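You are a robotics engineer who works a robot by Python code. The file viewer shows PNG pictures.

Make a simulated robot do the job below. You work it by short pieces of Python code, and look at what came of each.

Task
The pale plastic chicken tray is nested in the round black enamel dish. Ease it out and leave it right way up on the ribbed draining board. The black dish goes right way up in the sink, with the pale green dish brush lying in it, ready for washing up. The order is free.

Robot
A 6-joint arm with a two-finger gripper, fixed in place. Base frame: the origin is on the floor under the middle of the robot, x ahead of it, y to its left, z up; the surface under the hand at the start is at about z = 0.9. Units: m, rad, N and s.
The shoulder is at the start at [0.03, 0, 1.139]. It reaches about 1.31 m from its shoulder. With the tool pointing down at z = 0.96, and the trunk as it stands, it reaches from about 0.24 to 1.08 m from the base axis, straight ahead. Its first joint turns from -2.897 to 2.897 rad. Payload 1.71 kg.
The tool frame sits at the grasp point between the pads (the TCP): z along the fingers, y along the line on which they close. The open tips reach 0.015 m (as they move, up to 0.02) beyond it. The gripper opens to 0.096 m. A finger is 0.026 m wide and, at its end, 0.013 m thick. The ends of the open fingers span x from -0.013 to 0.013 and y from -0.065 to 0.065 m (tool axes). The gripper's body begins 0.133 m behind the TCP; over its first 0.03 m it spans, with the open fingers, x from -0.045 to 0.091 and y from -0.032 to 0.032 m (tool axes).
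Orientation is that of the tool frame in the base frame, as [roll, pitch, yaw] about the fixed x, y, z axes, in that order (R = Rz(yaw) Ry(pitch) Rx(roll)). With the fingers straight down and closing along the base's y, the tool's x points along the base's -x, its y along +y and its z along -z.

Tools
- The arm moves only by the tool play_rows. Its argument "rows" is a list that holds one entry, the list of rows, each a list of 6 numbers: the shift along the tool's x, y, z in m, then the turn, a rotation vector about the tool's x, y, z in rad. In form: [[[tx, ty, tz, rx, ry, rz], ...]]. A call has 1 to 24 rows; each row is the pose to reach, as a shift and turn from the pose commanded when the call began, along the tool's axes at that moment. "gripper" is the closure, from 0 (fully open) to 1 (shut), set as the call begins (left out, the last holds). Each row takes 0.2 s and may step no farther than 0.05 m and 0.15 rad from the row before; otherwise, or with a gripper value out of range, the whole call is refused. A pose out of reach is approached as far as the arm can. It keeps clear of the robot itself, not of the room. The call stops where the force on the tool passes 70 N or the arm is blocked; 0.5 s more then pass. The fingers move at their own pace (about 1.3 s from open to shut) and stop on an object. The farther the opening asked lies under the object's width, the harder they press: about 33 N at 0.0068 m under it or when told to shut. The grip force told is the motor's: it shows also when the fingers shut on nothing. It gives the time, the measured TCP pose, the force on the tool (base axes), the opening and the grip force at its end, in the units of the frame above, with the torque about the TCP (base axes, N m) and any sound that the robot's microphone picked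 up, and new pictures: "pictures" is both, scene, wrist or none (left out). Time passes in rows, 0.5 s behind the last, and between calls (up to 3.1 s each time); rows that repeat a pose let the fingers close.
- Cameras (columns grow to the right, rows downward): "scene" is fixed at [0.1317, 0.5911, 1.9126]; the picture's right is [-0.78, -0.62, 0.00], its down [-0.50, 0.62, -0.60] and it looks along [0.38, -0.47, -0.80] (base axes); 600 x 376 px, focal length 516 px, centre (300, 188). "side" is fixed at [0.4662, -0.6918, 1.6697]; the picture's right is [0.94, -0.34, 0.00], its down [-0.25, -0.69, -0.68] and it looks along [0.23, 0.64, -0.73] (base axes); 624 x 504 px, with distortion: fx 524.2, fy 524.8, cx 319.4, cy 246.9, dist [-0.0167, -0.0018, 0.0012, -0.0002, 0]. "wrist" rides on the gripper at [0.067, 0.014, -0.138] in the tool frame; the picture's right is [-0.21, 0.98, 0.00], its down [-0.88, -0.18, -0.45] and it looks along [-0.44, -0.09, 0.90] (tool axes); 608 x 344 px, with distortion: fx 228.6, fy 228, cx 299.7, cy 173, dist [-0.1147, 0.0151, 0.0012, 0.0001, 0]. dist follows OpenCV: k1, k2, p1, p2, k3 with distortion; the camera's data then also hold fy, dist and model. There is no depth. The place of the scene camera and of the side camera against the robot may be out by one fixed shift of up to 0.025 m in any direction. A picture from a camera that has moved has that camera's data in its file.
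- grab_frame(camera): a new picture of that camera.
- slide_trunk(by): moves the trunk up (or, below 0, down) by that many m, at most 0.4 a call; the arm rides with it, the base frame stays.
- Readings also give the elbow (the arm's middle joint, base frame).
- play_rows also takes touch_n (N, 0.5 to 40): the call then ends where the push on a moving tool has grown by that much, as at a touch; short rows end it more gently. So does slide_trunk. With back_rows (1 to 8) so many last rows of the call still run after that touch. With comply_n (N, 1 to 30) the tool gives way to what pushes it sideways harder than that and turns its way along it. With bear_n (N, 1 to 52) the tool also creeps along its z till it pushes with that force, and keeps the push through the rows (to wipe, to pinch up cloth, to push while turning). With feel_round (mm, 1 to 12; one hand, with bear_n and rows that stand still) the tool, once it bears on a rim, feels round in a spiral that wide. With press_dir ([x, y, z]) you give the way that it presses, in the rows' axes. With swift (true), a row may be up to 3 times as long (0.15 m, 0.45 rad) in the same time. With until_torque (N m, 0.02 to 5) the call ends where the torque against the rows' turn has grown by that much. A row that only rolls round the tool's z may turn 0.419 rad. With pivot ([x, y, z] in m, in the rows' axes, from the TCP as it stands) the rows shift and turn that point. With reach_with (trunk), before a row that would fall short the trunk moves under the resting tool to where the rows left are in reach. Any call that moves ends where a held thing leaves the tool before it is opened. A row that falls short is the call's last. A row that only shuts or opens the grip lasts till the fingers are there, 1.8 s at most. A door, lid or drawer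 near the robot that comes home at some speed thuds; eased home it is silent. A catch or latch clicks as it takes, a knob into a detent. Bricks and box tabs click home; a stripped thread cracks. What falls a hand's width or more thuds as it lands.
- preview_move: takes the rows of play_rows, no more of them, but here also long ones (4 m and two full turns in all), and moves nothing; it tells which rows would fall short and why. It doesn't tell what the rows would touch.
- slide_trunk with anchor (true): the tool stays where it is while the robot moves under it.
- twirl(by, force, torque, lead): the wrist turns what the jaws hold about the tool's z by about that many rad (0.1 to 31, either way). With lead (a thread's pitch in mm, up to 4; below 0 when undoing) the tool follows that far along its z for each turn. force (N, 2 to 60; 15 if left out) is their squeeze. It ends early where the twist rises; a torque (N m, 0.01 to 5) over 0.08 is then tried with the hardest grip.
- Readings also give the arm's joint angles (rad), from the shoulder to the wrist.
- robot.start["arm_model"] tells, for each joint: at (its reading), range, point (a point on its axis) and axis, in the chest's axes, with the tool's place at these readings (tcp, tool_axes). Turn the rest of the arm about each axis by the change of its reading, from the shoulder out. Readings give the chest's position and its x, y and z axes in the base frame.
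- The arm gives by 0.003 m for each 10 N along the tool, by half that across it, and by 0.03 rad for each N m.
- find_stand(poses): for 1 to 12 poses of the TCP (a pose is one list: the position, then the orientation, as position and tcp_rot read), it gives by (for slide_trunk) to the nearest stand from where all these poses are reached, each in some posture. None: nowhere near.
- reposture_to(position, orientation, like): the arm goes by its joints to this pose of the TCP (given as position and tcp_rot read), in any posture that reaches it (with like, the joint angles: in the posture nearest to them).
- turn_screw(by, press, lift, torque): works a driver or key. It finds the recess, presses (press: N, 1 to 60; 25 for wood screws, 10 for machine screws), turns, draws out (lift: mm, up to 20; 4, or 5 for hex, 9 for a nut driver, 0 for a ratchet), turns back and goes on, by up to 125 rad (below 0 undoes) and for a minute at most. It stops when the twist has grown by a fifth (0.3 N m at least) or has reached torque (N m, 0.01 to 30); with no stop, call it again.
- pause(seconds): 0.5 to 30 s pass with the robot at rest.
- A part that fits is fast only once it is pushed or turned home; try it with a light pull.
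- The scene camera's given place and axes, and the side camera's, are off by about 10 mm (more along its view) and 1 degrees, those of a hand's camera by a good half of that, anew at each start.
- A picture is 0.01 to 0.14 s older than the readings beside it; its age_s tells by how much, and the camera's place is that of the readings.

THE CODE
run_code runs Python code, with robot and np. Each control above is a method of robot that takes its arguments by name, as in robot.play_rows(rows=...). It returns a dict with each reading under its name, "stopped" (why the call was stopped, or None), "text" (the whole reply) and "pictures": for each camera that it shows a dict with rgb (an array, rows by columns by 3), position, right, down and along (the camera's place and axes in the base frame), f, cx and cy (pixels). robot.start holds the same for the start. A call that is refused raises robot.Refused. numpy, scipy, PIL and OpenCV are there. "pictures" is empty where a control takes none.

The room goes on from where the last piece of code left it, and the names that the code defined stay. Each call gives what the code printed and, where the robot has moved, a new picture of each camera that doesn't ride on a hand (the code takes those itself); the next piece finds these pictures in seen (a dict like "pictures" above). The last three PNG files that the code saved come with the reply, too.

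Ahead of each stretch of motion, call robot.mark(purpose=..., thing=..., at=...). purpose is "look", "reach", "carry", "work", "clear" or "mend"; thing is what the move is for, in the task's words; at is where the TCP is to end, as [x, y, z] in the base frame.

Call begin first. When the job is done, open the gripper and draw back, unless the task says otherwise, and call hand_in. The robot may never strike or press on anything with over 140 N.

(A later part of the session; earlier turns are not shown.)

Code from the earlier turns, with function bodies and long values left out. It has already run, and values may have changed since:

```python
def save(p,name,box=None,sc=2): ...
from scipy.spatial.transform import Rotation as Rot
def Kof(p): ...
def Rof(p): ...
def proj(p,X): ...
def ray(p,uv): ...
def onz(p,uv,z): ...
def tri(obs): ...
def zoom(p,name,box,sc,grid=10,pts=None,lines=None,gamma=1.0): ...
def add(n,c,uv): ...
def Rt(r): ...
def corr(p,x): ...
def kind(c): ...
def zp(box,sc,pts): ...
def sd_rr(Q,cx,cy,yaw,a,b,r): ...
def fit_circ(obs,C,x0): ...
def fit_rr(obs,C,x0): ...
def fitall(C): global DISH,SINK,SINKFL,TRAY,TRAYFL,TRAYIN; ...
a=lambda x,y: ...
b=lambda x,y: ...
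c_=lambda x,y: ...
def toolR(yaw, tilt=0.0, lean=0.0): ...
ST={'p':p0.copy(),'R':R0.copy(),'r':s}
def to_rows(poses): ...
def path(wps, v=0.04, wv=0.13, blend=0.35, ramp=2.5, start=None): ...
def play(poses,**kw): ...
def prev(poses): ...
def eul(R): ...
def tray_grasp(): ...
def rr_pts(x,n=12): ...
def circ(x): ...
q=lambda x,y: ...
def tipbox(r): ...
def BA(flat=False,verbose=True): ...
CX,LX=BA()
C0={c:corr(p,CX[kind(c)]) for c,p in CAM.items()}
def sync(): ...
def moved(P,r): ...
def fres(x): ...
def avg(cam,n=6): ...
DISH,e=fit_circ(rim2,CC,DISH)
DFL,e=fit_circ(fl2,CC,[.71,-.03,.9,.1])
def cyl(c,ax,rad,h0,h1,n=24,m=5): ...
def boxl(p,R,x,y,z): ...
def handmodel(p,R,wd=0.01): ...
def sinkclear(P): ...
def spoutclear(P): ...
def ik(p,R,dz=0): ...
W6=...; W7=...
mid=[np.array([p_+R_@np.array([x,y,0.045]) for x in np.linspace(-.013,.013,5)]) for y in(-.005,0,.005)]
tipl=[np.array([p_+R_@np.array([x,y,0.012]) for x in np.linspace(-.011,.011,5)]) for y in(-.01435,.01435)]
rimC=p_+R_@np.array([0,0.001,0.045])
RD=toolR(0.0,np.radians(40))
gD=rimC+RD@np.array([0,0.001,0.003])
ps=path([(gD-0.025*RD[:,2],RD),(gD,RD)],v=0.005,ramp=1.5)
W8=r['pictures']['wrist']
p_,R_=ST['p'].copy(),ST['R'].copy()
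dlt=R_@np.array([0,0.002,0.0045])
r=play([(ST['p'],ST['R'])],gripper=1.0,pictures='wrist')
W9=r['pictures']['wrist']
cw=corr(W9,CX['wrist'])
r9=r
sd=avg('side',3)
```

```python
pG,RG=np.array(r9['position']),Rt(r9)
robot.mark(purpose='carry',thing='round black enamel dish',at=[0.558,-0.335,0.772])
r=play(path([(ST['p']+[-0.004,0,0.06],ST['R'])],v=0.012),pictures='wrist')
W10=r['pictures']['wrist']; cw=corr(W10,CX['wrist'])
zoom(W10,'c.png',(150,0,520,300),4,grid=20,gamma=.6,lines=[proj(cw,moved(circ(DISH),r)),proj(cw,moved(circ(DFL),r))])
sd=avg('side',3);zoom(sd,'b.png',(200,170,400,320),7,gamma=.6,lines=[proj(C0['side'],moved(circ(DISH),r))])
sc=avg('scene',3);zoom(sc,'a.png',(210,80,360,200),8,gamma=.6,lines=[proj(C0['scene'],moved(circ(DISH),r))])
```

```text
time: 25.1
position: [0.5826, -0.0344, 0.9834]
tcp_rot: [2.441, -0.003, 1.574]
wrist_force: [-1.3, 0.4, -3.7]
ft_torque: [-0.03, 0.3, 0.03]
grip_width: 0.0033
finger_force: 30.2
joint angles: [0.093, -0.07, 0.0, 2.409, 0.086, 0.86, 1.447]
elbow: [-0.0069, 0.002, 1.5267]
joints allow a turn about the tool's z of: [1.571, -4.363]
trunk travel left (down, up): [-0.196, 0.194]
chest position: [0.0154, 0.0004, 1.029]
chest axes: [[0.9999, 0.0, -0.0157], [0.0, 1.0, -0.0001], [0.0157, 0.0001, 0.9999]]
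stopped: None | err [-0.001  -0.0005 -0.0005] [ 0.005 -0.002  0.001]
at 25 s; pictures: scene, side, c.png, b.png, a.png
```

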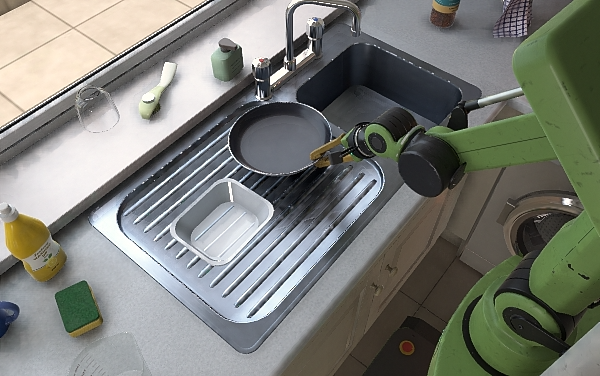

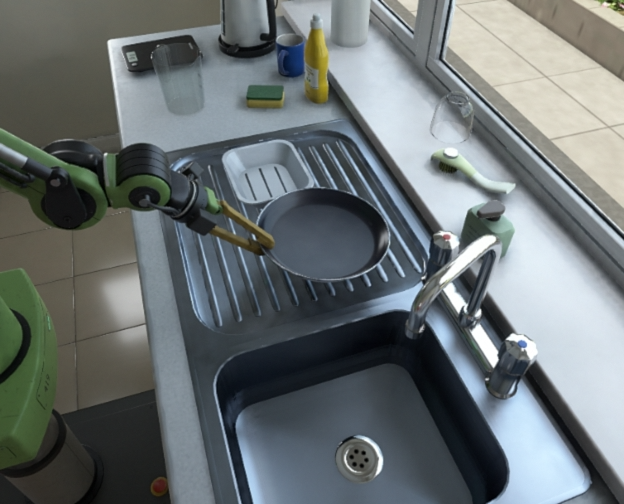

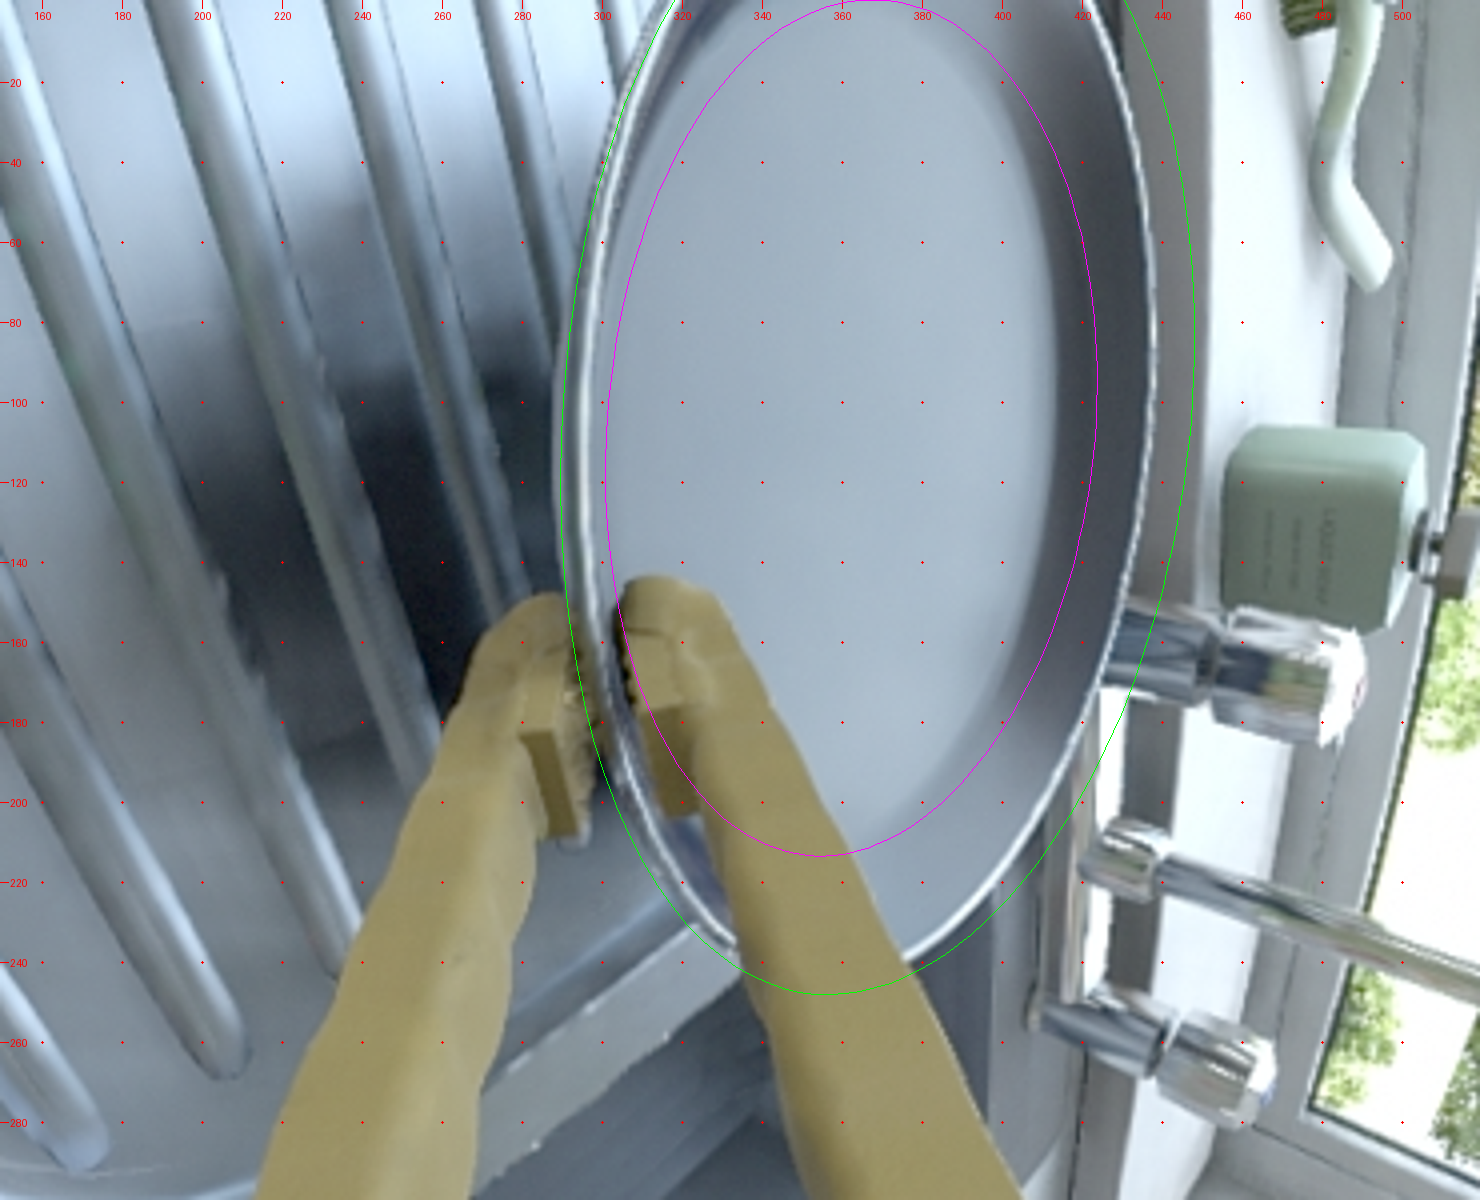

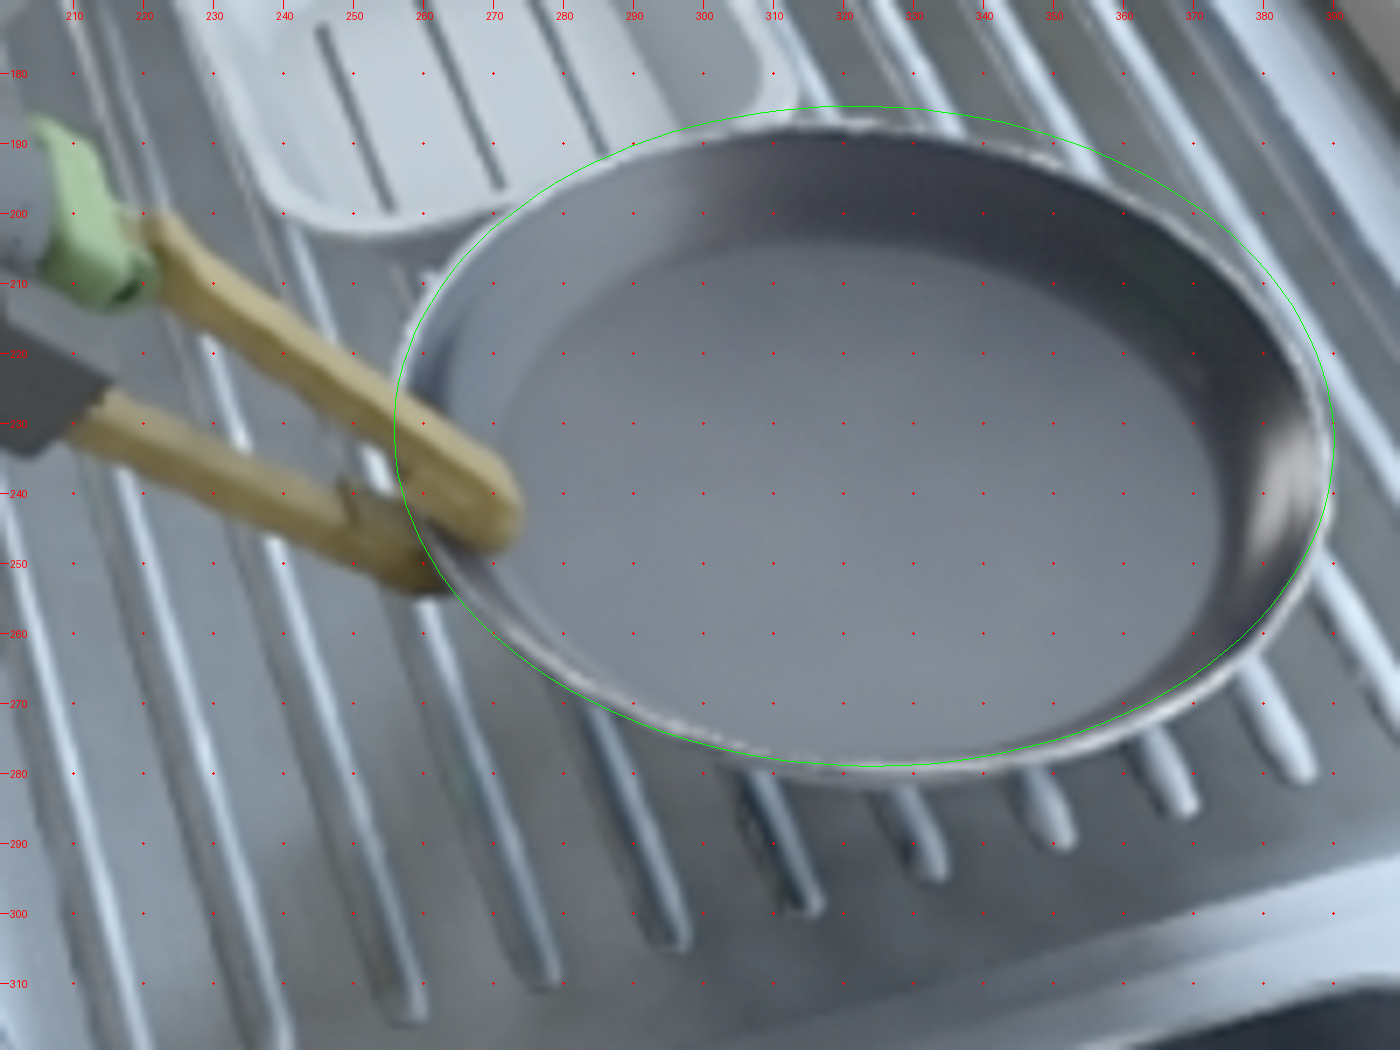

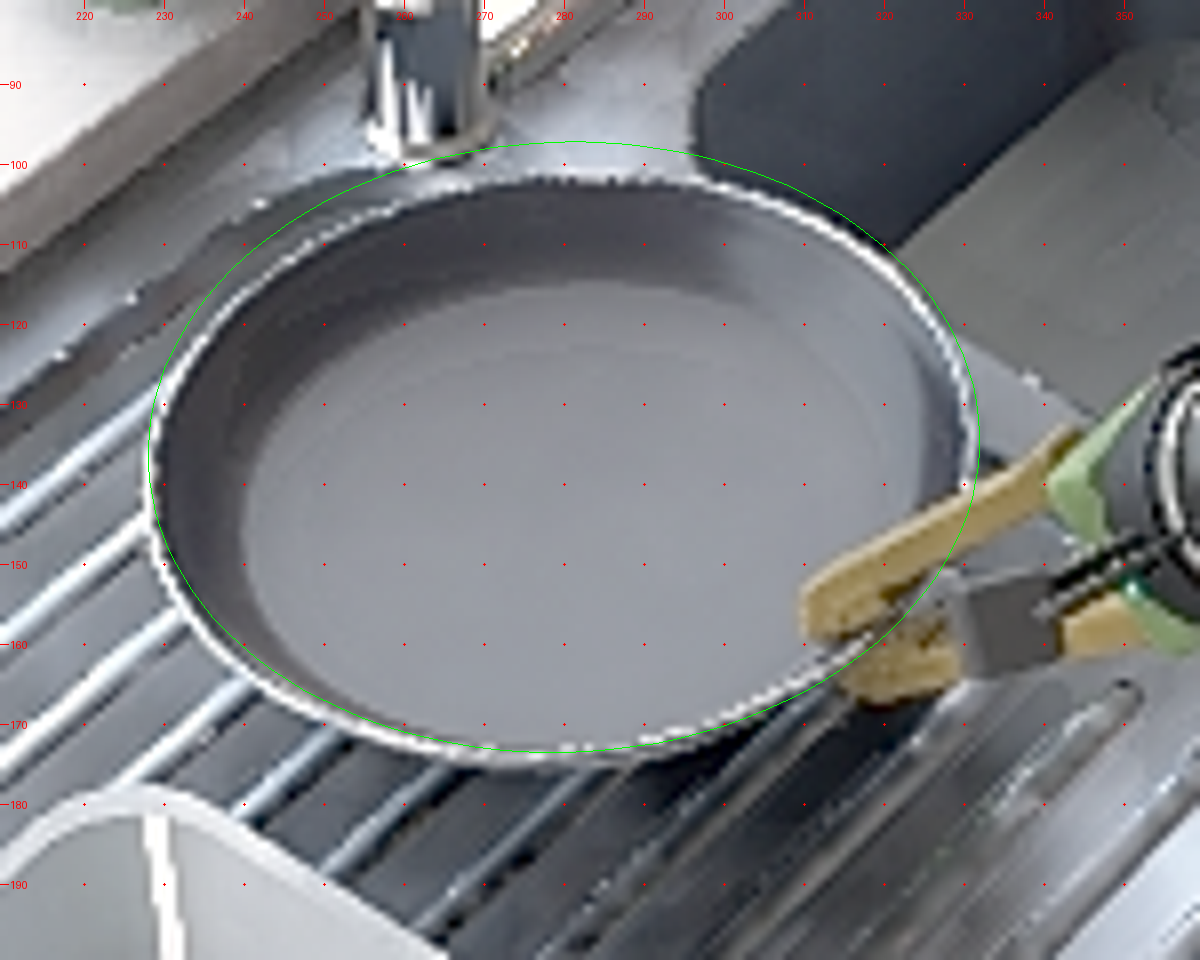

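```python
rad=np.radians
dishpts0=np.concatenate([circ([DISH[0],DISH[1],z,rr_]) for z,rr_ in((0.925,0.126),(0.91,0.117),(0.897,0.103))])
loc=(dishpts0-pG)@RG
piv=np.array([0,0,0.005])
def dishloc(droop): return (loc-piv)@Rot.from_rotvec([rad(droop),0,0]).as_matrix().T+piv
# droop from the wrist picture
obs=zp((150,0),4,[(1095,0),(1135,150),(1153,330),(1140,540),(1090,720),(1000,880),(915,958)])
rimloc=(circ(DISH)-pG)@RG
for dr in (3,4,5,6):
    Pw=((rimloc-piv)@Rot.from_rotvec([rad(dr),0,0]).as_matrix().T+piv)@Rt(r).T+np.array(r['position'])
    print(dr,proj(cw,Pw)[:,0].max(),obs[:,0].max())
HD=rad(-26); nH=np.array([np.cos(HD),np.sin(HD),0]); cF=np.array([0.668,-0.388,0.745])
foot=cF+0.102*nH
def arc(phi,th):
    a_,h_=0.102+0.1212,0.028; f=rad(phi)
    return foot-nH*(a_*np.cos(f)-h_*np.sin(f))+np.array([0,0,a_*np.sin(f)+h_*np.cos(f)]),toolR(HD,rad(th))
def report(ps,dr=4.3,wd=0.01,dish=True):
    for p,R in ps:
        M=handmodel(p,R,wd); D=dishloc(dr)@R.T+p
        print(p.round(3),{k:round(float(sinkclear(np.concatenate(v)).min()),3) for k,v in M.items()},'spout',round(spoutclear(np.concatenate([np.concatenate(v) for v in M.values()])),3),
          *(('dish',round(sinkclear(D).min(),3),round(D[:,2].min(),3),'tap',round(np.hypot(D[:,0]-.878,D[:,1]+.166).min()-.027,3)) if dish else ()),ik(p,R,-0.11))
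report([arc(ph,th) for ph,th in((14.3,30),(11,28),(7,25.4),(3.5,23.2),(0,21))],dish=False)
pT,RTd=arc(14.3,30)
ps=path([([0.556,-0.322,0.995],toolR(HD,rad(38))),(pT+[0,0,0.016],RTd)],v=0.027,wv=0.08,blend=0.35,ramp=3)
print(len(ps)); report(ps)
prev(ps[:24]); prev([arc(7,25),arc(0,21)])
```

```text
3 437.72376553613265 437.75
4 434.3167161644426 437.75
5 430.94164389878324 437.75
6 427.60505732770605 437.75
[ 0.571 -0.341  0.827] {'flange': 0.042, 'body': 0.028, 'cam': 0.035, 'wrist': 0.093, 'big': 0.081, 'fing': 0.03} spout 0.194 [0.505 2.741 0.415]
[ 0.568 -0.339  0.815] {'flange': 0.034, 'body': 0.023, 'cam': 0.028, 'wrist': 0.086, 'big': 0.073, 'fing': 0.025} spout 0.198 [0.527 2.756 0.418]
[ 0.564 -0.337  0.8  ] {'flange': 0.026, 'body': 0.019, 'cam': 0.023, 'wrist': 0.076, 'big': 0.063, 'fing': 0.024} spout 0.198 [0.556 2.771 0.424]
[ 0.561 -0.336  0.787] {'flange': 0.02, 'body': 0.018, 'cam': 0.023, 'wrist': 0.067, 'big': 0.053, 'fing': 0.025} spout 0.194 [0.584 2.785 0.43 ]
[ 0.559 -0.335  0.773] {'flange': 0.02, 'body': 0.016, 'cam': 0.021, 'wrist': 0.057, 'big': 0.043, 'fing': 0.027} spout 0.19 [0.613 2.797 0.437]
20
[ 0.583 -0.038  0.984] {'flange': 0.175, 'body': 0.155, 'cam': 0.17, 'wrist': 0.225, 'big': 0.212, 'fing': 0.053} spout 0.32 dish 0.029 0.938 tap 0.063 [0.005 2.438 0.328]
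[ 0.582 -0.051  0.985] {'flange': 0.175, 'body': 0.156, 'cam': 0.171, 'wrist': 0.226, 'big': 0.213, 'fing': 0.054} spout 0.309 dish 0.03 0.939 tap 0.055 [0.004 2.435 0.329]
[ 0.58  -0.073  0.985] {'flange': 0.176, 'body': 0.157, 'cam': 0.172, 'wrist': 0.227, 'big': 0.214, 'fing': 0.055} spout 0.29 dish 0.03 0.939 tap 0.045 [0.003 2.431 0.33 ]
[ 0.577 -0.099  0.986] {'flange': 0.178, 'body': 0.158, 'cam': 0.174, 'wrist': 0.228, 'big': 0.216, 'fing': 0.056} spout 0.267 dish 0.03 0.939 tap 0.036 [0.004 2.426 0.333]
[ 0.575 -0.125  0.987] {'flange': 0.179, 'body': 0.16, 'cam': 0.175, 'wrist': 0.229, 'big': 0.217, 'fing': 0.057} spout 0.246 dish 0.03 0.939 tap 0.033 [0.007 2.421 0.337]
[ 0.572 -0.151  0.988] {'flange': 0.181, 'body': 0.161, 'cam': 0.176, 'wrist': 0.23, 'big': 0.219, 'fing': 0.058} spout 0.225 dish 0.031 0.94 tap 0.034 [0.013 2.416 0.342]
[ 0.57  -0.177  0.989] {'flange': 0.182, 'body': 0.162, 'cam': 0.177, 'wrist': 0.232, 'big': 0.22, 'fing': 0.059} spout 0.207 dish 0.031 0.94 tap 0.041 [0.022 2.411 0.347]
[ 0.567 -0.203  0.99 ] {'flange': 0.184, 'body': 0.164, 'cam': 0.179, 'wrist': 0.233, 'big': 0.222, 'fing': 0.06} spout 0.19 dish 0.032 0.94 tap 0.053 [0.032 2.406 0.354]
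[ 0.565 -0.228  0.991] {'flange': 0.185, 'body': 0.165, 'cam': 0.18, 'wrist': 0.235, 'big': 0.224, 'fing': 0.062} spout 0.175 dish 0.036 0.941 tap 0.069 [0.044 2.401 0.362]
[ 0.562 -0.254  0.992] {'flange': 0.186, 'body': 0.166, 'cam': 0.181, 'wrist': 0.236, 'big': 0.225, 'fing': 0.072} spout 0.164 dish 0.04 0.941 tap 0.087 [0.059 2.395 0.371]
[ 0.56  -0.28   0.993] {'flange': 0.187, 'body': 0.167, 'cam': 0.182, 'wrist': 0.237, 'big': 0.226, 'fing': 0.087} spout 0.156 dish 0.048 0.94 tap 0.108 [0.076 2.391 0.38 ]
[ 0.559 -0.3    0.988] {'flange': 0.183, 'body': 0.163, 'cam': 0.177, 'wrist': 0.233, 'big': 0.222, 'fing': 0.1} spout 0.152 dish 0.048 0.933 tap 0.125 [0.103 2.401 0.388]
[ 0.559 -0.316  0.976] {'flange': 0.173, 'body': 0.152, 'cam': 0.167, 'wrist': 0.224, 'big': 0.212, 'fing': 0.1} spout 0.154 dish 0.039 0.919 tap 0.138 [0.141 2.426 0.394]
[ 0.56  -0.325  0.958] {'flange': 0.157, 'body': 0.136, 'cam': 0.15, 'wrist': 0.208, 'big': 0.196, 'fing': 0.089} spout 0.16 dish 0.025 0.897 tap 0.145 [0.189 2.466 0.397]
[ 0.562 -0.33   0.933] {'flange': 0.135, 'body': 0.114, 'cam': 0.127, 'wrist': 0.188, 'big': 0.175, 'fing': 0.077} spout 0.168 dish 0.02 0.868 tap 0.147 [0.248 2.52  0.399]
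[ 0.565 -0.333  0.908] {'flange': 0.113, 'body': 0.092, 'cam': 0.104, 'wrist': 0.165, 'big': 0.153, 'fing': 0.065} spout 0.175 dish 0.018 0.837 tap 0.148 [0.31  2.576 0.402]
[ 0.568 -0.336  0.882] {'flange': 0.09, 'body': 0.069, 'cam': 0.081, 'wrist': 0.143, 'big': 0.131, 'fing': 0.054} spout 0.179 dish 0.016 0.806 tap 0.149 [0.373 2.628 0.407]
[ 0.57  -0.339  0.86 ] {'flange': 0.072, 'body': 0.052, 'cam': 0.062, 'wrist': 0.124, 'big': 0.112, 'fing': 0.045} spout 0.182 dish 0.015 0.78 tap 0.149 [0.426 2.67  0.412]
[ 0.571 -0.34   0.848] {'flange': 0.061, 'body': 0.042, 'cam': 0.052, 'wrist': 0.113, 'big': 0.1, 'fing': 0.04} spout 0.185 dish 0.014 0.765 tap 0.15 [0.457 2.693 0.415]
[ 0.571 -0.341  0.843] {'flange': 0.057, 'body': 0.039, 'cam': 0.049, 'wrist': 0.109, 'big': 0.097, 'fing': 0.038} spout 0.186 dish 0.013 0.76 tap 0.15 [0.468 2.701 0.416]
20 would fall short: row 8, 9, 10, 11, 12, 13 (row 8: the arm would meet the robot's body; short by 0.014 m and 0.017 rad; another posture of the arm reaches the last pose; with reach_with the robot looks for a place from which the rows are in reach)
2 every row is in reach
at 25 s; pictures: scene, side
```

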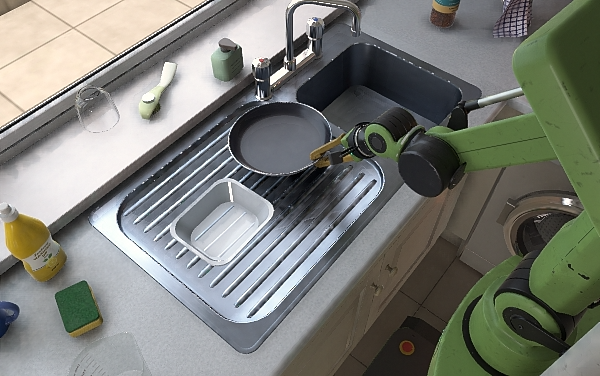

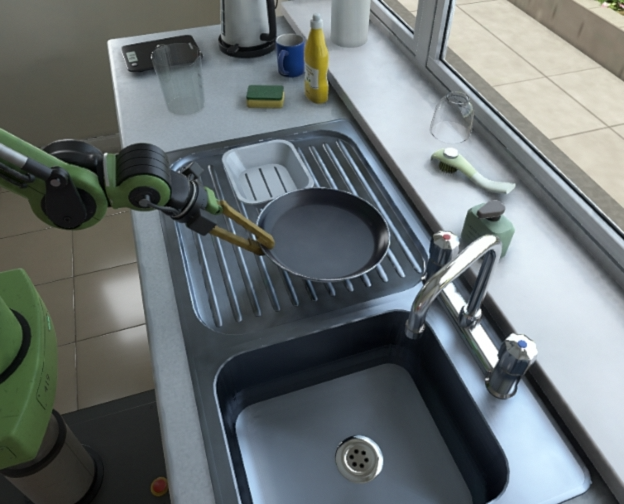

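```python
def pv(poses): return robot.preview_move(rows=[to_rows(poses)])['text']
for y,hd in ((-0.2,-15),(-0.27,-22),(-0.32,-26)):
    for x,z,th in ((0.562,0.99,38),(0.562,0.97,40),(0.562,1.02,38),(0.562,1.05,38),(0.562,1.01,32),(0.585,0.99,38),(0.585,1.0,34),(0.575,0.975,42)):
        p,R=np.array([x,y,z]),toolR(rad(hd),rad(th))
        print(y,x,z,th,ik(p,R,-.11),pv([(p,R)])[:130])
```

```text
-0.2 0.562 0.99 38 [0.022 2.4   0.352] would fall short: row 1 (row 1: the arm would meet the robot's body; short by 0.022 m and 0.035 rad; the last pose is in reach wit
-0.2 0.562 0.97 40 [0.067 2.484 0.335] every row is in reach
-0.2 0.562 1.02 38 [-0.039  2.306  0.367] would fall short: row 1 (row 1: the arm would meet the robot's body; short by 0.034 m and 0.052 rad; the last pose is in reach wit
-0.2 0.562 1.05 38 [-0.093  2.216  0.383] every row is in reach
-0.2 0.562 1.01 32 [-0.005  2.293  0.388] would fall short: row 1 (row 1: the arm would meet the robot's body; short by 0.03 m and 0.052 rad; the last pose is in reach with
-0.2 0.585 0.99 38 [0.063 2.399 0.372] every row is in reach
-0.2 0.585 1.0 34 [0.05  2.336 0.393] every row is in reach
-0.2 0.575 0.975 42 [0.079 2.486 0.34 ] every row is in reach
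-0.27 0.562 0.99 38 [0.076 2.398 0.378] every row is in reach
-0.27 0.562 0.97 40 [0.119 2.477 0.361] every row is in reach
-0.27 0.562 1.02 38 [0.018 2.308 0.391] would fall short: row 1 (row 1: the arm would meet the robot's body; short by 0.1 m and 0.157 rad; the last pose is in reach with 
-0.27 0.562 1.05 38 [-0.033  2.222  0.407] would fall short: row 1 (row 1: the arm would meet the robot's body; short by 0.103 m and 0.157 rad; the last pose is in reach wit
-0.27 0.562 1.01 32 [0.051 2.293 0.413] would fall short: row 1 (row 1: the arm would meet the robot's body; short by 0.09 m and 0.157 rad; another posture of the arm rea
-0.27 0.585 0.99 38 [0.114 2.393 0.396] every row is in reach
-0.27 0.585 1.0 34 [0.102 2.332 0.417] every row is in reach
-0.27 0.575 0.975 42 [0.129 2.478 0.365] every row is in reach
-0.32 0.562 0.99 38 [0.121 2.392 0.4  ] every row is in reach
-0.32 0.562 0.97 40 [0.161 2.468 0.384] every row is in reach
-0.32 0.562 1.02 38 [0.065 2.307 0.413] would fall short: row 1 (row 1: the arm would meet the robot's body; short by 0.148 m and 0.227 rad; another posture of the arm re
-0.32 0.562 1.05 38 [0.016 2.224 0.427] would fall short: row 1 (row 1: the arm would meet the robot's body; short by 0.157 m and 0.244 rad; the last pose is in reach wit
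-0.32 0.562 1.01 32 [0.098 2.289 0.434] would fall short: row 1 (row 1: the arm would meet the robot's body; short by 0.135 m and 0.227 rad; another posture of the arm re
-0.32 0.585 0.99 38 [0.155 2.385 0.418] every row is in reach
-0.32 0.585 1.0 34 [0.145 2.325 0.439] every row is in reach
-0.32 0.575 0.975 42 [0.17  2.468 0.388] every row is in reach
at 25 s; pictures: scene, side
```

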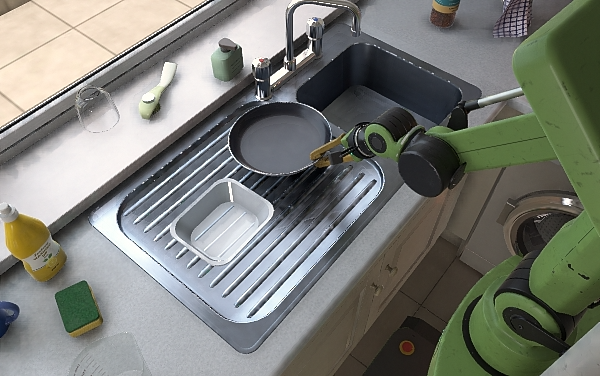

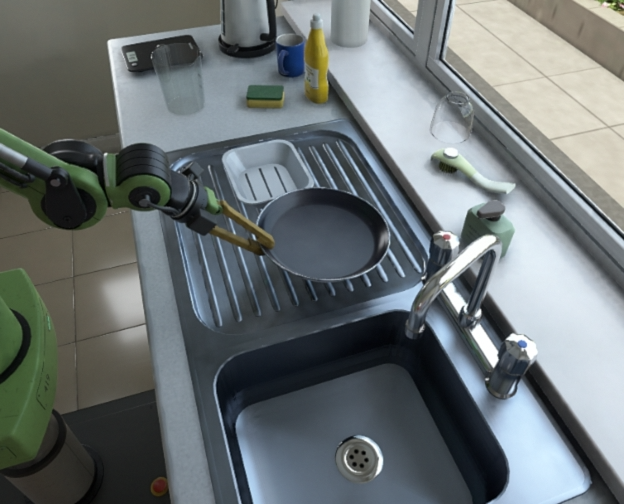

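```python
pT,RTd=arc(13.5,30)
ps=path([([0.578,-0.17,0.972],toolR(rad(-14),rad(42.5))),([0.564,-0.328,0.962],toolR(HD,rad(42))),(pT+[0,0,0.018],RTd)],v=0.027,wv=0.08,blend=0.35,ramp=3)
print(len(ps)); report(ps,dr=3.5)
t=pv(ps); print(t)
cl=min(sinkclear(dishloc(3.5)@R.T+p).min() for p,R in ps)
if t.startswith('every') and cl>0.01:
    robot.mark(purpose='carry',thing='round black enamel dish',at=[0.559,-0.335,0.773])
    r=play(ps,pictures='wrist')
    W11=r['pictures']['wrist']; cw=corr(W11,CX['wrist'])
    def rimw(r,dr): return ((rimloc-piv)@Rot.from_rotvec([rad(dr),0,0]).as_matrix().T+piv)@Rt(r).T+np.array(r['position'])
    zoom(W11,'c.png',(0,0,608,344),2.6,grid=20,gamma=.6,lines=[proj(cw,rimw(r,3.3)),proj(cw,rr_pts(SINKFL))])
    sd=avg('side',3);zoom(sd,'b.png',(40,270,540,504),3.2,grid=20,gamma=.6,lines=[proj(C0['side'],rimw(r,3.3))])
    sc=avg('scene',3);zoom(sc,'a.png',(280,20,520,200),6,grid=20,gamma=.6,lines=[proj(C0['scene'],rimw(r,3.3))])
```

```text
19
[ 0.583 -0.038  0.984] {'flange': 0.174, 'body': 0.154, 'cam': 0.17, 'wrist': 0.224, 'big': 0.212, 'fing': 0.053} spout 0.32 dish 0.032 0.941 tap 0.062 [0.007 2.441 0.328]
[ 0.583 -0.051  0.982] {'flange': 0.172, 'body': 0.153, 'cam': 0.168, 'wrist': 0.223, 'big': 0.21, 'fing': 0.052} spout 0.309 dish 0.032 0.941 tap 0.054 [0.011 2.447 0.327]
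[ 0.582 -0.073  0.981] {'flange': 0.169, 'body': 0.15, 'cam': 0.166, 'wrist': 0.219, 'big': 0.207, 'fing': 0.05} spout 0.29 dish 0.032 0.941 tap 0.042 [0.018 2.457 0.326]
[ 0.581 -0.099  0.978] {'flange': 0.166, 'body': 0.147, 'cam': 0.163, 'wrist': 0.216, 'big': 0.203, 'fing': 0.047} spout 0.268 dish 0.031 0.94 tap 0.032 [0.03  2.47  0.325]
[ 0.58  -0.125  0.976] {'flange': 0.163, 'body': 0.144, 'cam': 0.16, 'wrist': 0.212, 'big': 0.199, 'fing': 0.045} spout 0.247 dish 0.031 0.94 tap 0.027 [0.044 2.482 0.326]
[ 0.579 -0.15   0.974] {'flange': 0.16, 'body': 0.141, 'cam': 0.157, 'wrist': 0.209, 'big': 0.196, 'fing': 0.043} spout 0.227 dish 0.03 0.939 tap 0.028 [0.06  2.493 0.328]
[ 0.577 -0.176  0.972] {'flange': 0.157, 'body': 0.138, 'cam': 0.155, 'wrist': 0.206, 'big': 0.193, 'fing': 0.041} spout 0.21 dish 0.029 0.938 tap 0.035 [0.076 2.501 0.332]
[ 0.575 -0.202  0.97 ] {'flange': 0.155, 'body': 0.136, 'cam': 0.153, 'wrist': 0.204, 'big': 0.191, 'fing': 0.039} spout 0.194 dish 0.028 0.937 tap 0.046 [0.093 2.506 0.337]
[ 0.573 -0.228  0.968] {'flange': 0.154, 'body': 0.135, 'cam': 0.151, 'wrist': 0.202, 'big': 0.19, 'fing': 0.039} spout 0.18 dish 0.027 0.935 tap 0.062 [0.11  2.509 0.344]
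[ 0.571 -0.254  0.967] {'flange': 0.152, 'body': 0.133, 'cam': 0.15, 'wrist': 0.2, 'big': 0.189, 'fing': 0.051} spout 0.17 dish 0.026 0.933 tap 0.08 [0.129 2.51  0.351]
[ 0.568 -0.28   0.965] {'flange': 0.151, 'body': 0.132, 'cam': 0.148, 'wrist': 0.198, 'big': 0.187, 'fing': 0.071} spout 0.164 dish 0.031 0.931 tap 0.101 [0.15  2.511 0.36 ]
[ 0.566 -0.304  0.961] {'flange': 0.148, 'body': 0.129, 'cam': 0.145, 'wrist': 0.195, 'big': 0.184, 'fing': 0.091} spout 0.16 dish 0.036 0.926 tap 0.122 [0.174 2.515 0.369]
[ 0.565 -0.32   0.95 ] {'flange': 0.139, 'body': 0.12, 'cam': 0.136, 'wrist': 0.187, 'big': 0.176, 'fing': 0.086} spout 0.162 dish 0.027 0.911 tap 0.136 [0.211 2.533 0.377]
[ 0.566 -0.33   0.932] {'flange': 0.125, 'body': 0.105, 'cam': 0.12, 'wrist': 0.174, 'big': 0.163, 'fing': 0.075} spout 0.169 dish 0.014 0.885 tap 0.145 [0.259 2.564 0.385]
[ 0.567 -0.334  0.907] {'flange': 0.105, 'body': 0.085, 'cam': 0.099, 'wrist': 0.156, 'big': 0.145, 'fing': 0.062} spout 0.177 dish 0.014 0.851 tap 0.147 [0.317 2.606 0.392]
[ 0.568 -0.336  0.881] {'flange': 0.085, 'body': 0.065, 'cam': 0.078, 'wrist': 0.137, 'big': 0.125, 'fing': 0.051} spout 0.182 dish 0.014 0.815 tap 0.148 [0.378 2.648 0.4  ]
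[ 0.57  -0.339  0.86 ] {'flange': 0.069, 'body': 0.049, 'cam': 0.06, 'wrist': 0.121, 'big': 0.109, 'fing': 0.043} spout 0.184 dish 0.014 0.785 tap 0.149 [0.428 2.68  0.408]
[ 0.57  -0.34   0.847] {'flange': 0.059, 'body': 0.041, 'cam': 0.051, 'wrist': 0.112, 'big': 0.099, 'fing': 0.039} spout 0.186 dish 0.014 0.768 tap 0.15 [0.459 2.699 0.413]
[ 0.57  -0.34   0.842] {'flange': 0.056, 'body': 0.038, 'cam': 0.048, 'wrist': 0.108, 'big': 0.096, 'fing': 0.037} spout 0.187 dish 0.014 0.762 tap 0.15 [0.469 2.705 0.415]
every row is in reach
time: 29.3
position: [0.5708, -0.3397, 0.8418]
tcp_rot: [2.614, -0.002, 1.114]
wrist_force: [0.1, 0.0, -3.4]
ft_torque: [0.14, 0.34, -0.03]
grip_width: 0.0033
finger_force: 29.9
joint angles: [0.607, 0.421, 0.0, 2.704, 0.101, 1.037, 1.395]
elbow: [0.1971, -0.1141, 1.4841]
joints allow a turn about the tool's z of: [1.571, -4.363]
trunk travel left (down, up): [-0.196, 0.194]
chest position: [0.0156, 0.0002, 1.029]
chest axes: [[0.9999, 0.0, -0.0159], [0.0, 1.0, 0.0001], [0.0159, -0.0001, 0.9999]]
stopped: None | err [ 0.0003  0.0007 -0.0005] [ 0.    -0.004 -0.003]
at 29 s; pictures: scene, side, c.png, b.png, a.png
```

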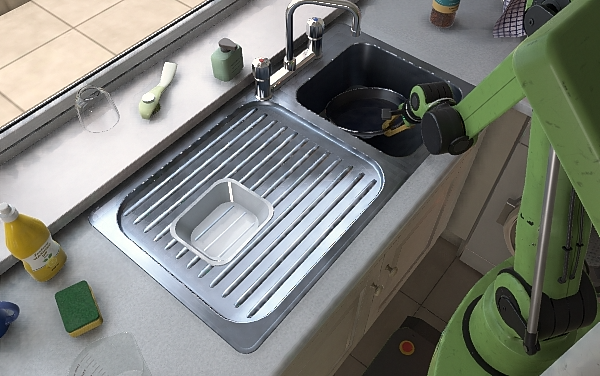

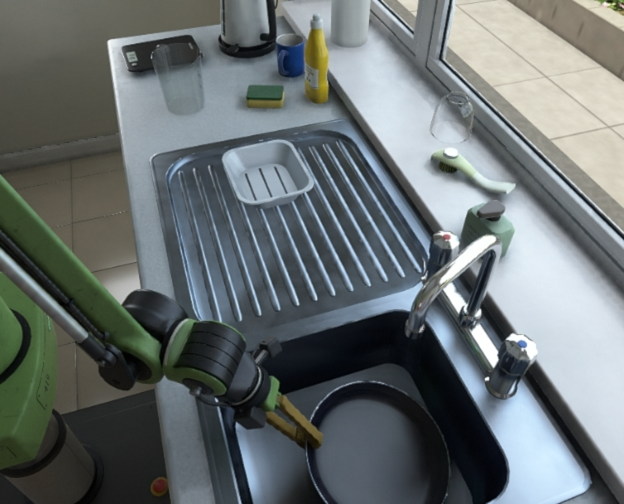

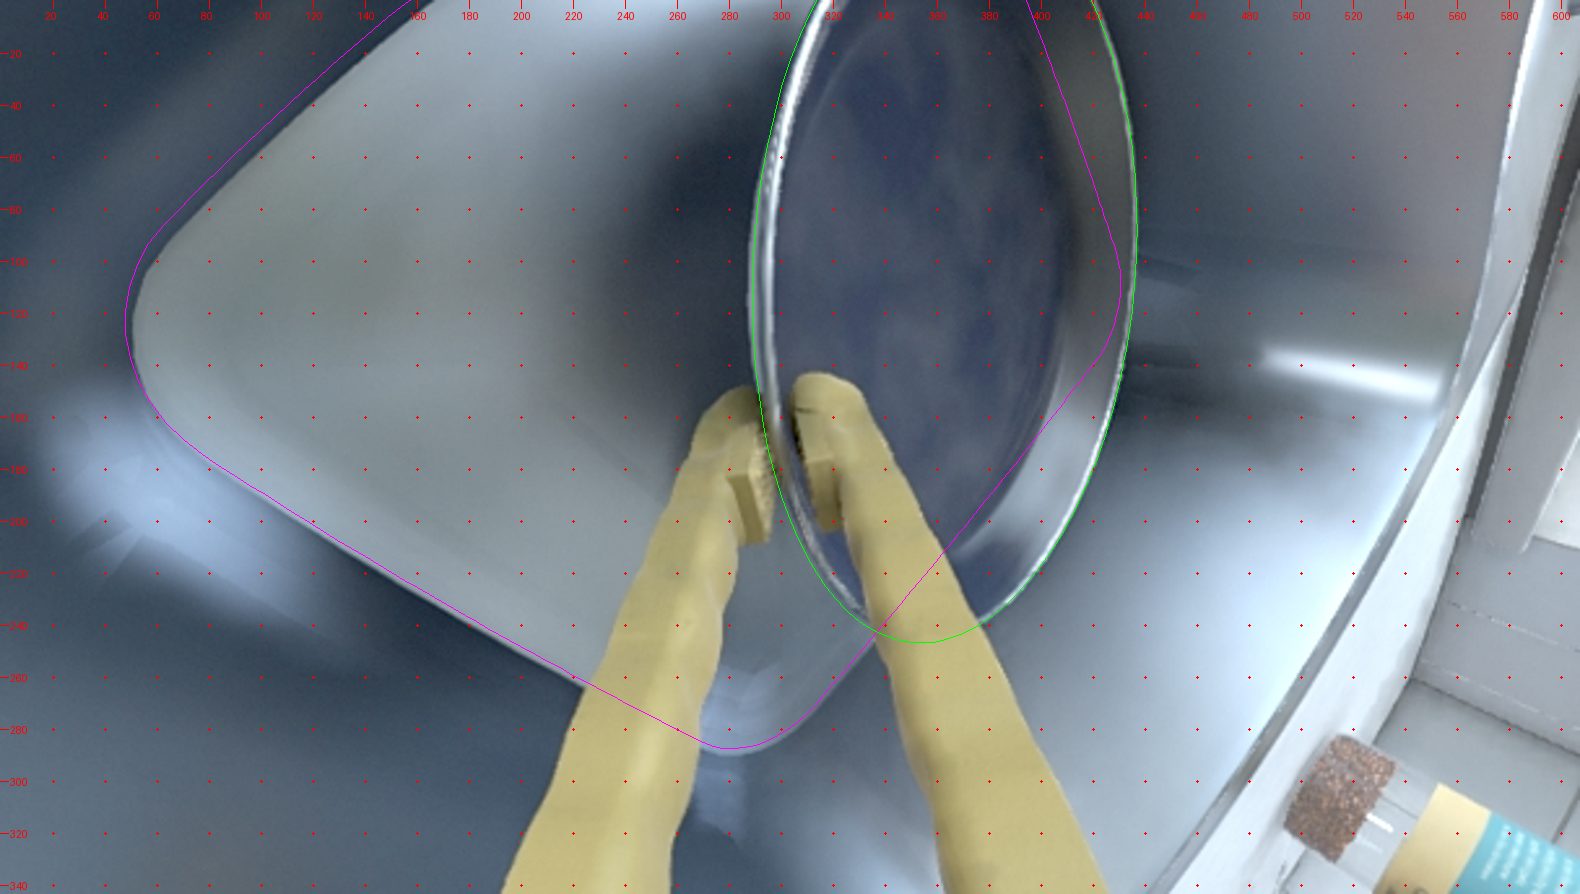

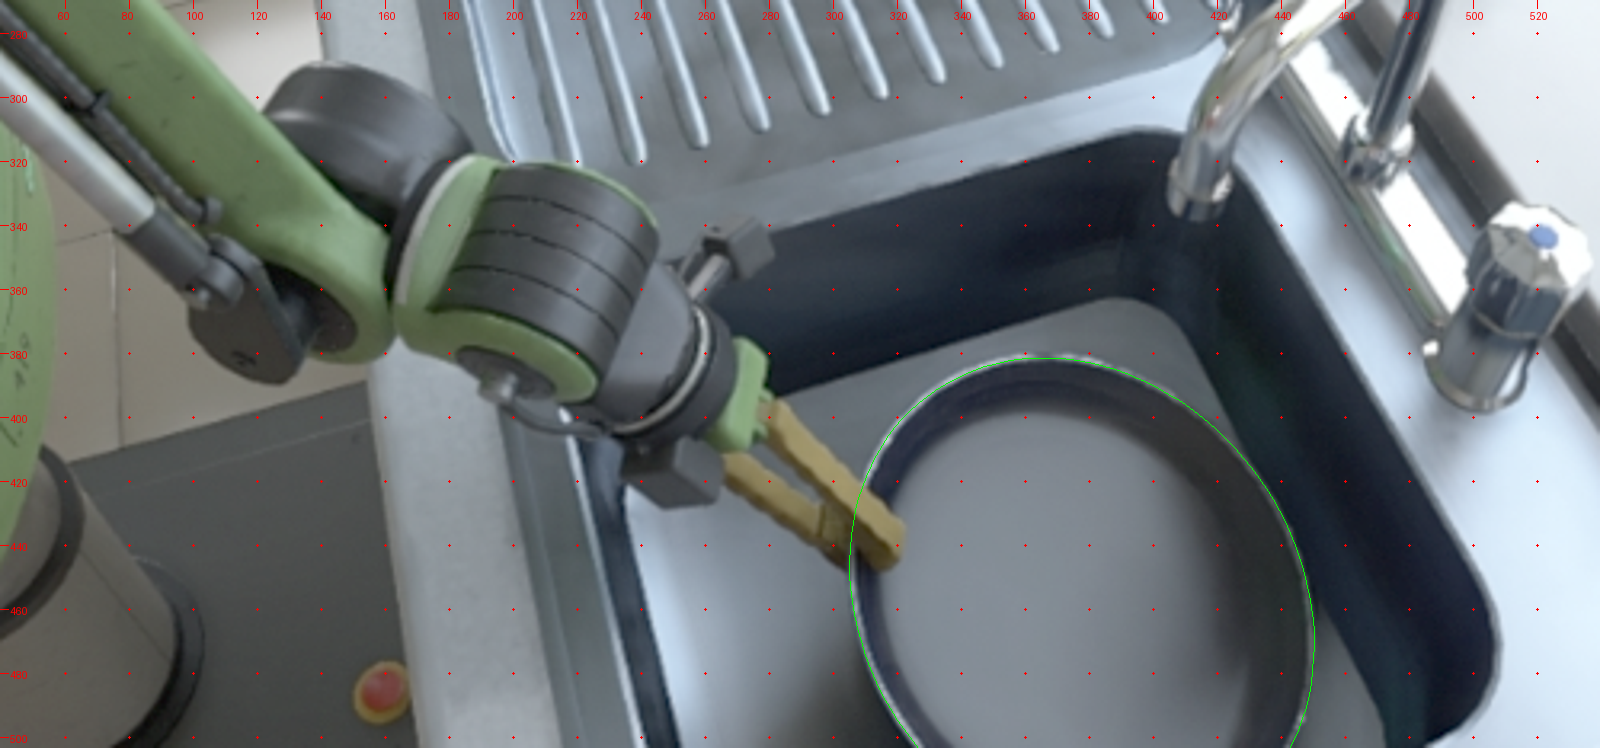

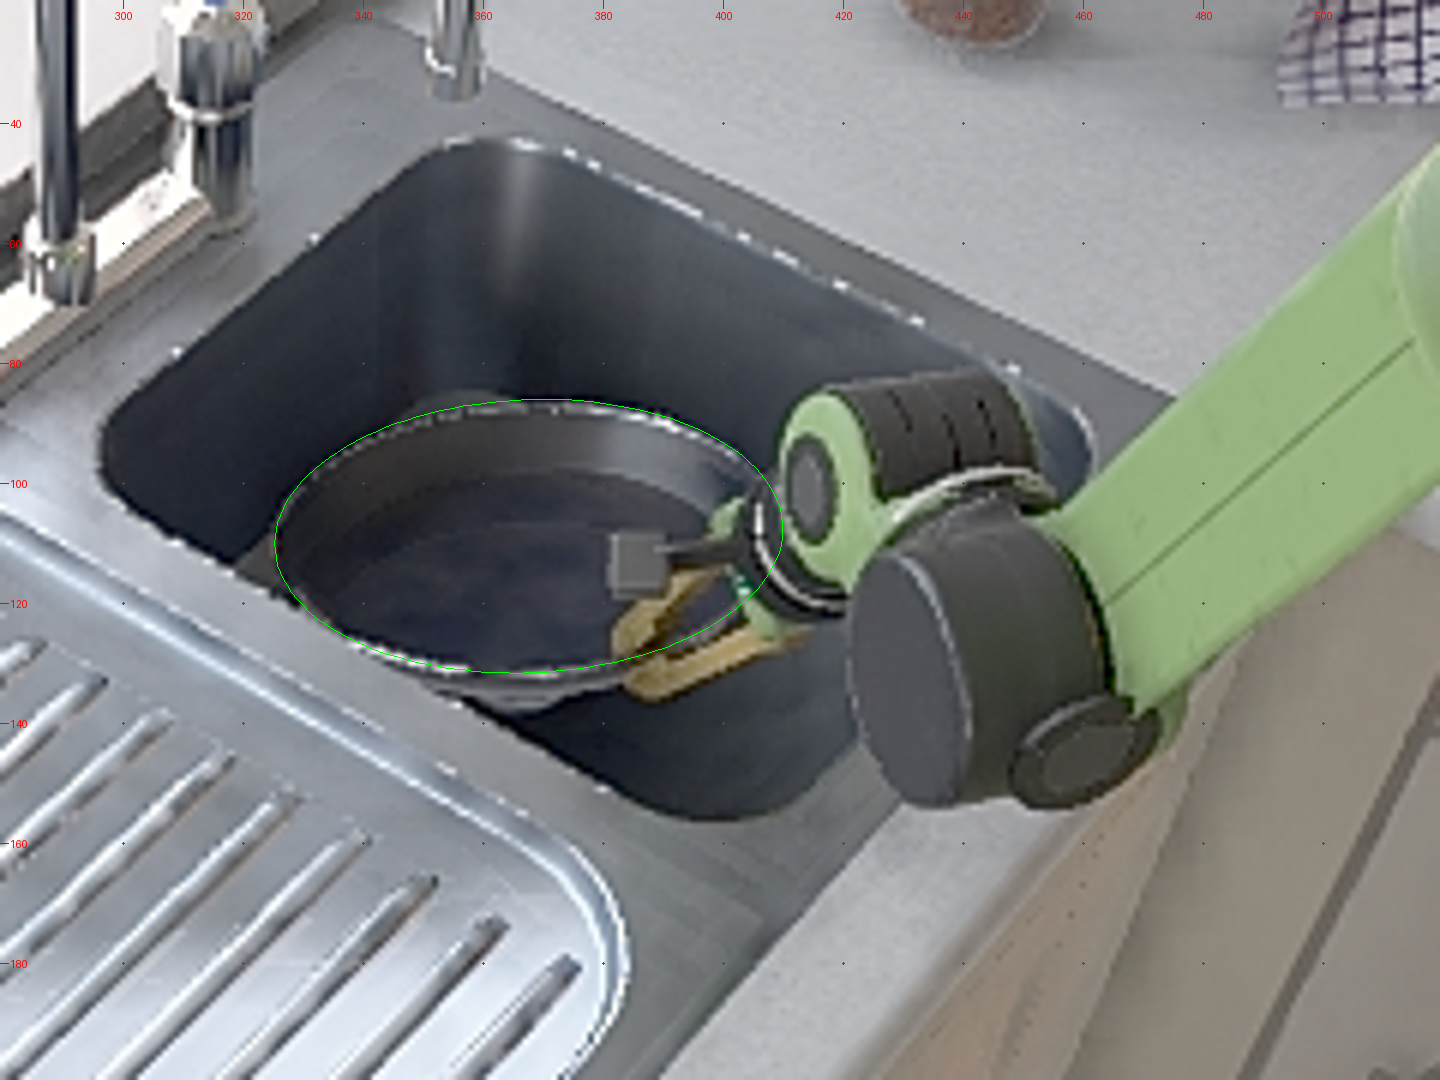

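```python
ps=path([arc(13.5,30),arc(7,26.2),arc(2,23.2)],v=0.005,ramp=1.5)
print(len(ps),pv(ps))
r=play(ps,touch_n=9,pictures='wrist')
def show_sink(r,dr):
    global W12
    W12=avg('wrist',3); cw=corr(W12,CX['wrist'])
    flat=circ([cF[0],cF[1],0.772,0.1236])
    zoom(W12,'c.png',(0,0,608,344),2.6,grid=20,gamma=.6,lines=[proj(cw,rimw(r,dr)),proj(cw,rr_pts(SINKFL)),proj(cw,flat)])
    sd=avg('side',3);zoom(sd,'b.png',(140,300,540,504),4,grid=20,gamma=.6,lines=[proj(C0['side'],rimw(r,dr)),proj(C0['side'],flat)])
    sc=avg('scene',3);zoom(sc,'a.png',(280,20,520,200),6,grid=20,gamma=.6,lines=[proj(C0['scene'],rimw(r,dr)),proj(C0['scene'],flat)])
show_sink(r,40-23.2-2-2*(40-23.2-2))
```

```text
14 every row is in reach
time: 32.5
position: [0.5609, -0.3336, 0.784]
tcp_rot: [2.724, -0.005, 1.112]
wrist_force: [-0.3, 0.0, 3.3]
ft_torque: [-0.03, -0.3, -0.03]
grip_width: 0.0033
finger_force: 30.1
joint angles: [0.602, 0.546, 0.0, 2.801, 0.075, 1.147, 1.414]
elbow: [0.2401, -0.1453, 1.4572]
joints allow a turn about the tool's z of: [1.571, -4.363]
trunk travel left (down, up): [-0.196, 0.194]
chest position: [0.0152, 0.0003, 1.029]
chest axes: [[0.9999, 0.0, -0.0155], [0.0, 1.0, -0.0001], [0.0155, 0.0001, 0.9999]]
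stopped: None | err [0.0008 0.0018 0.0032] [-0.001 -0.014 -0.005]
at 32 s; pictures: scene, side, c.png, b.png, a.png
```

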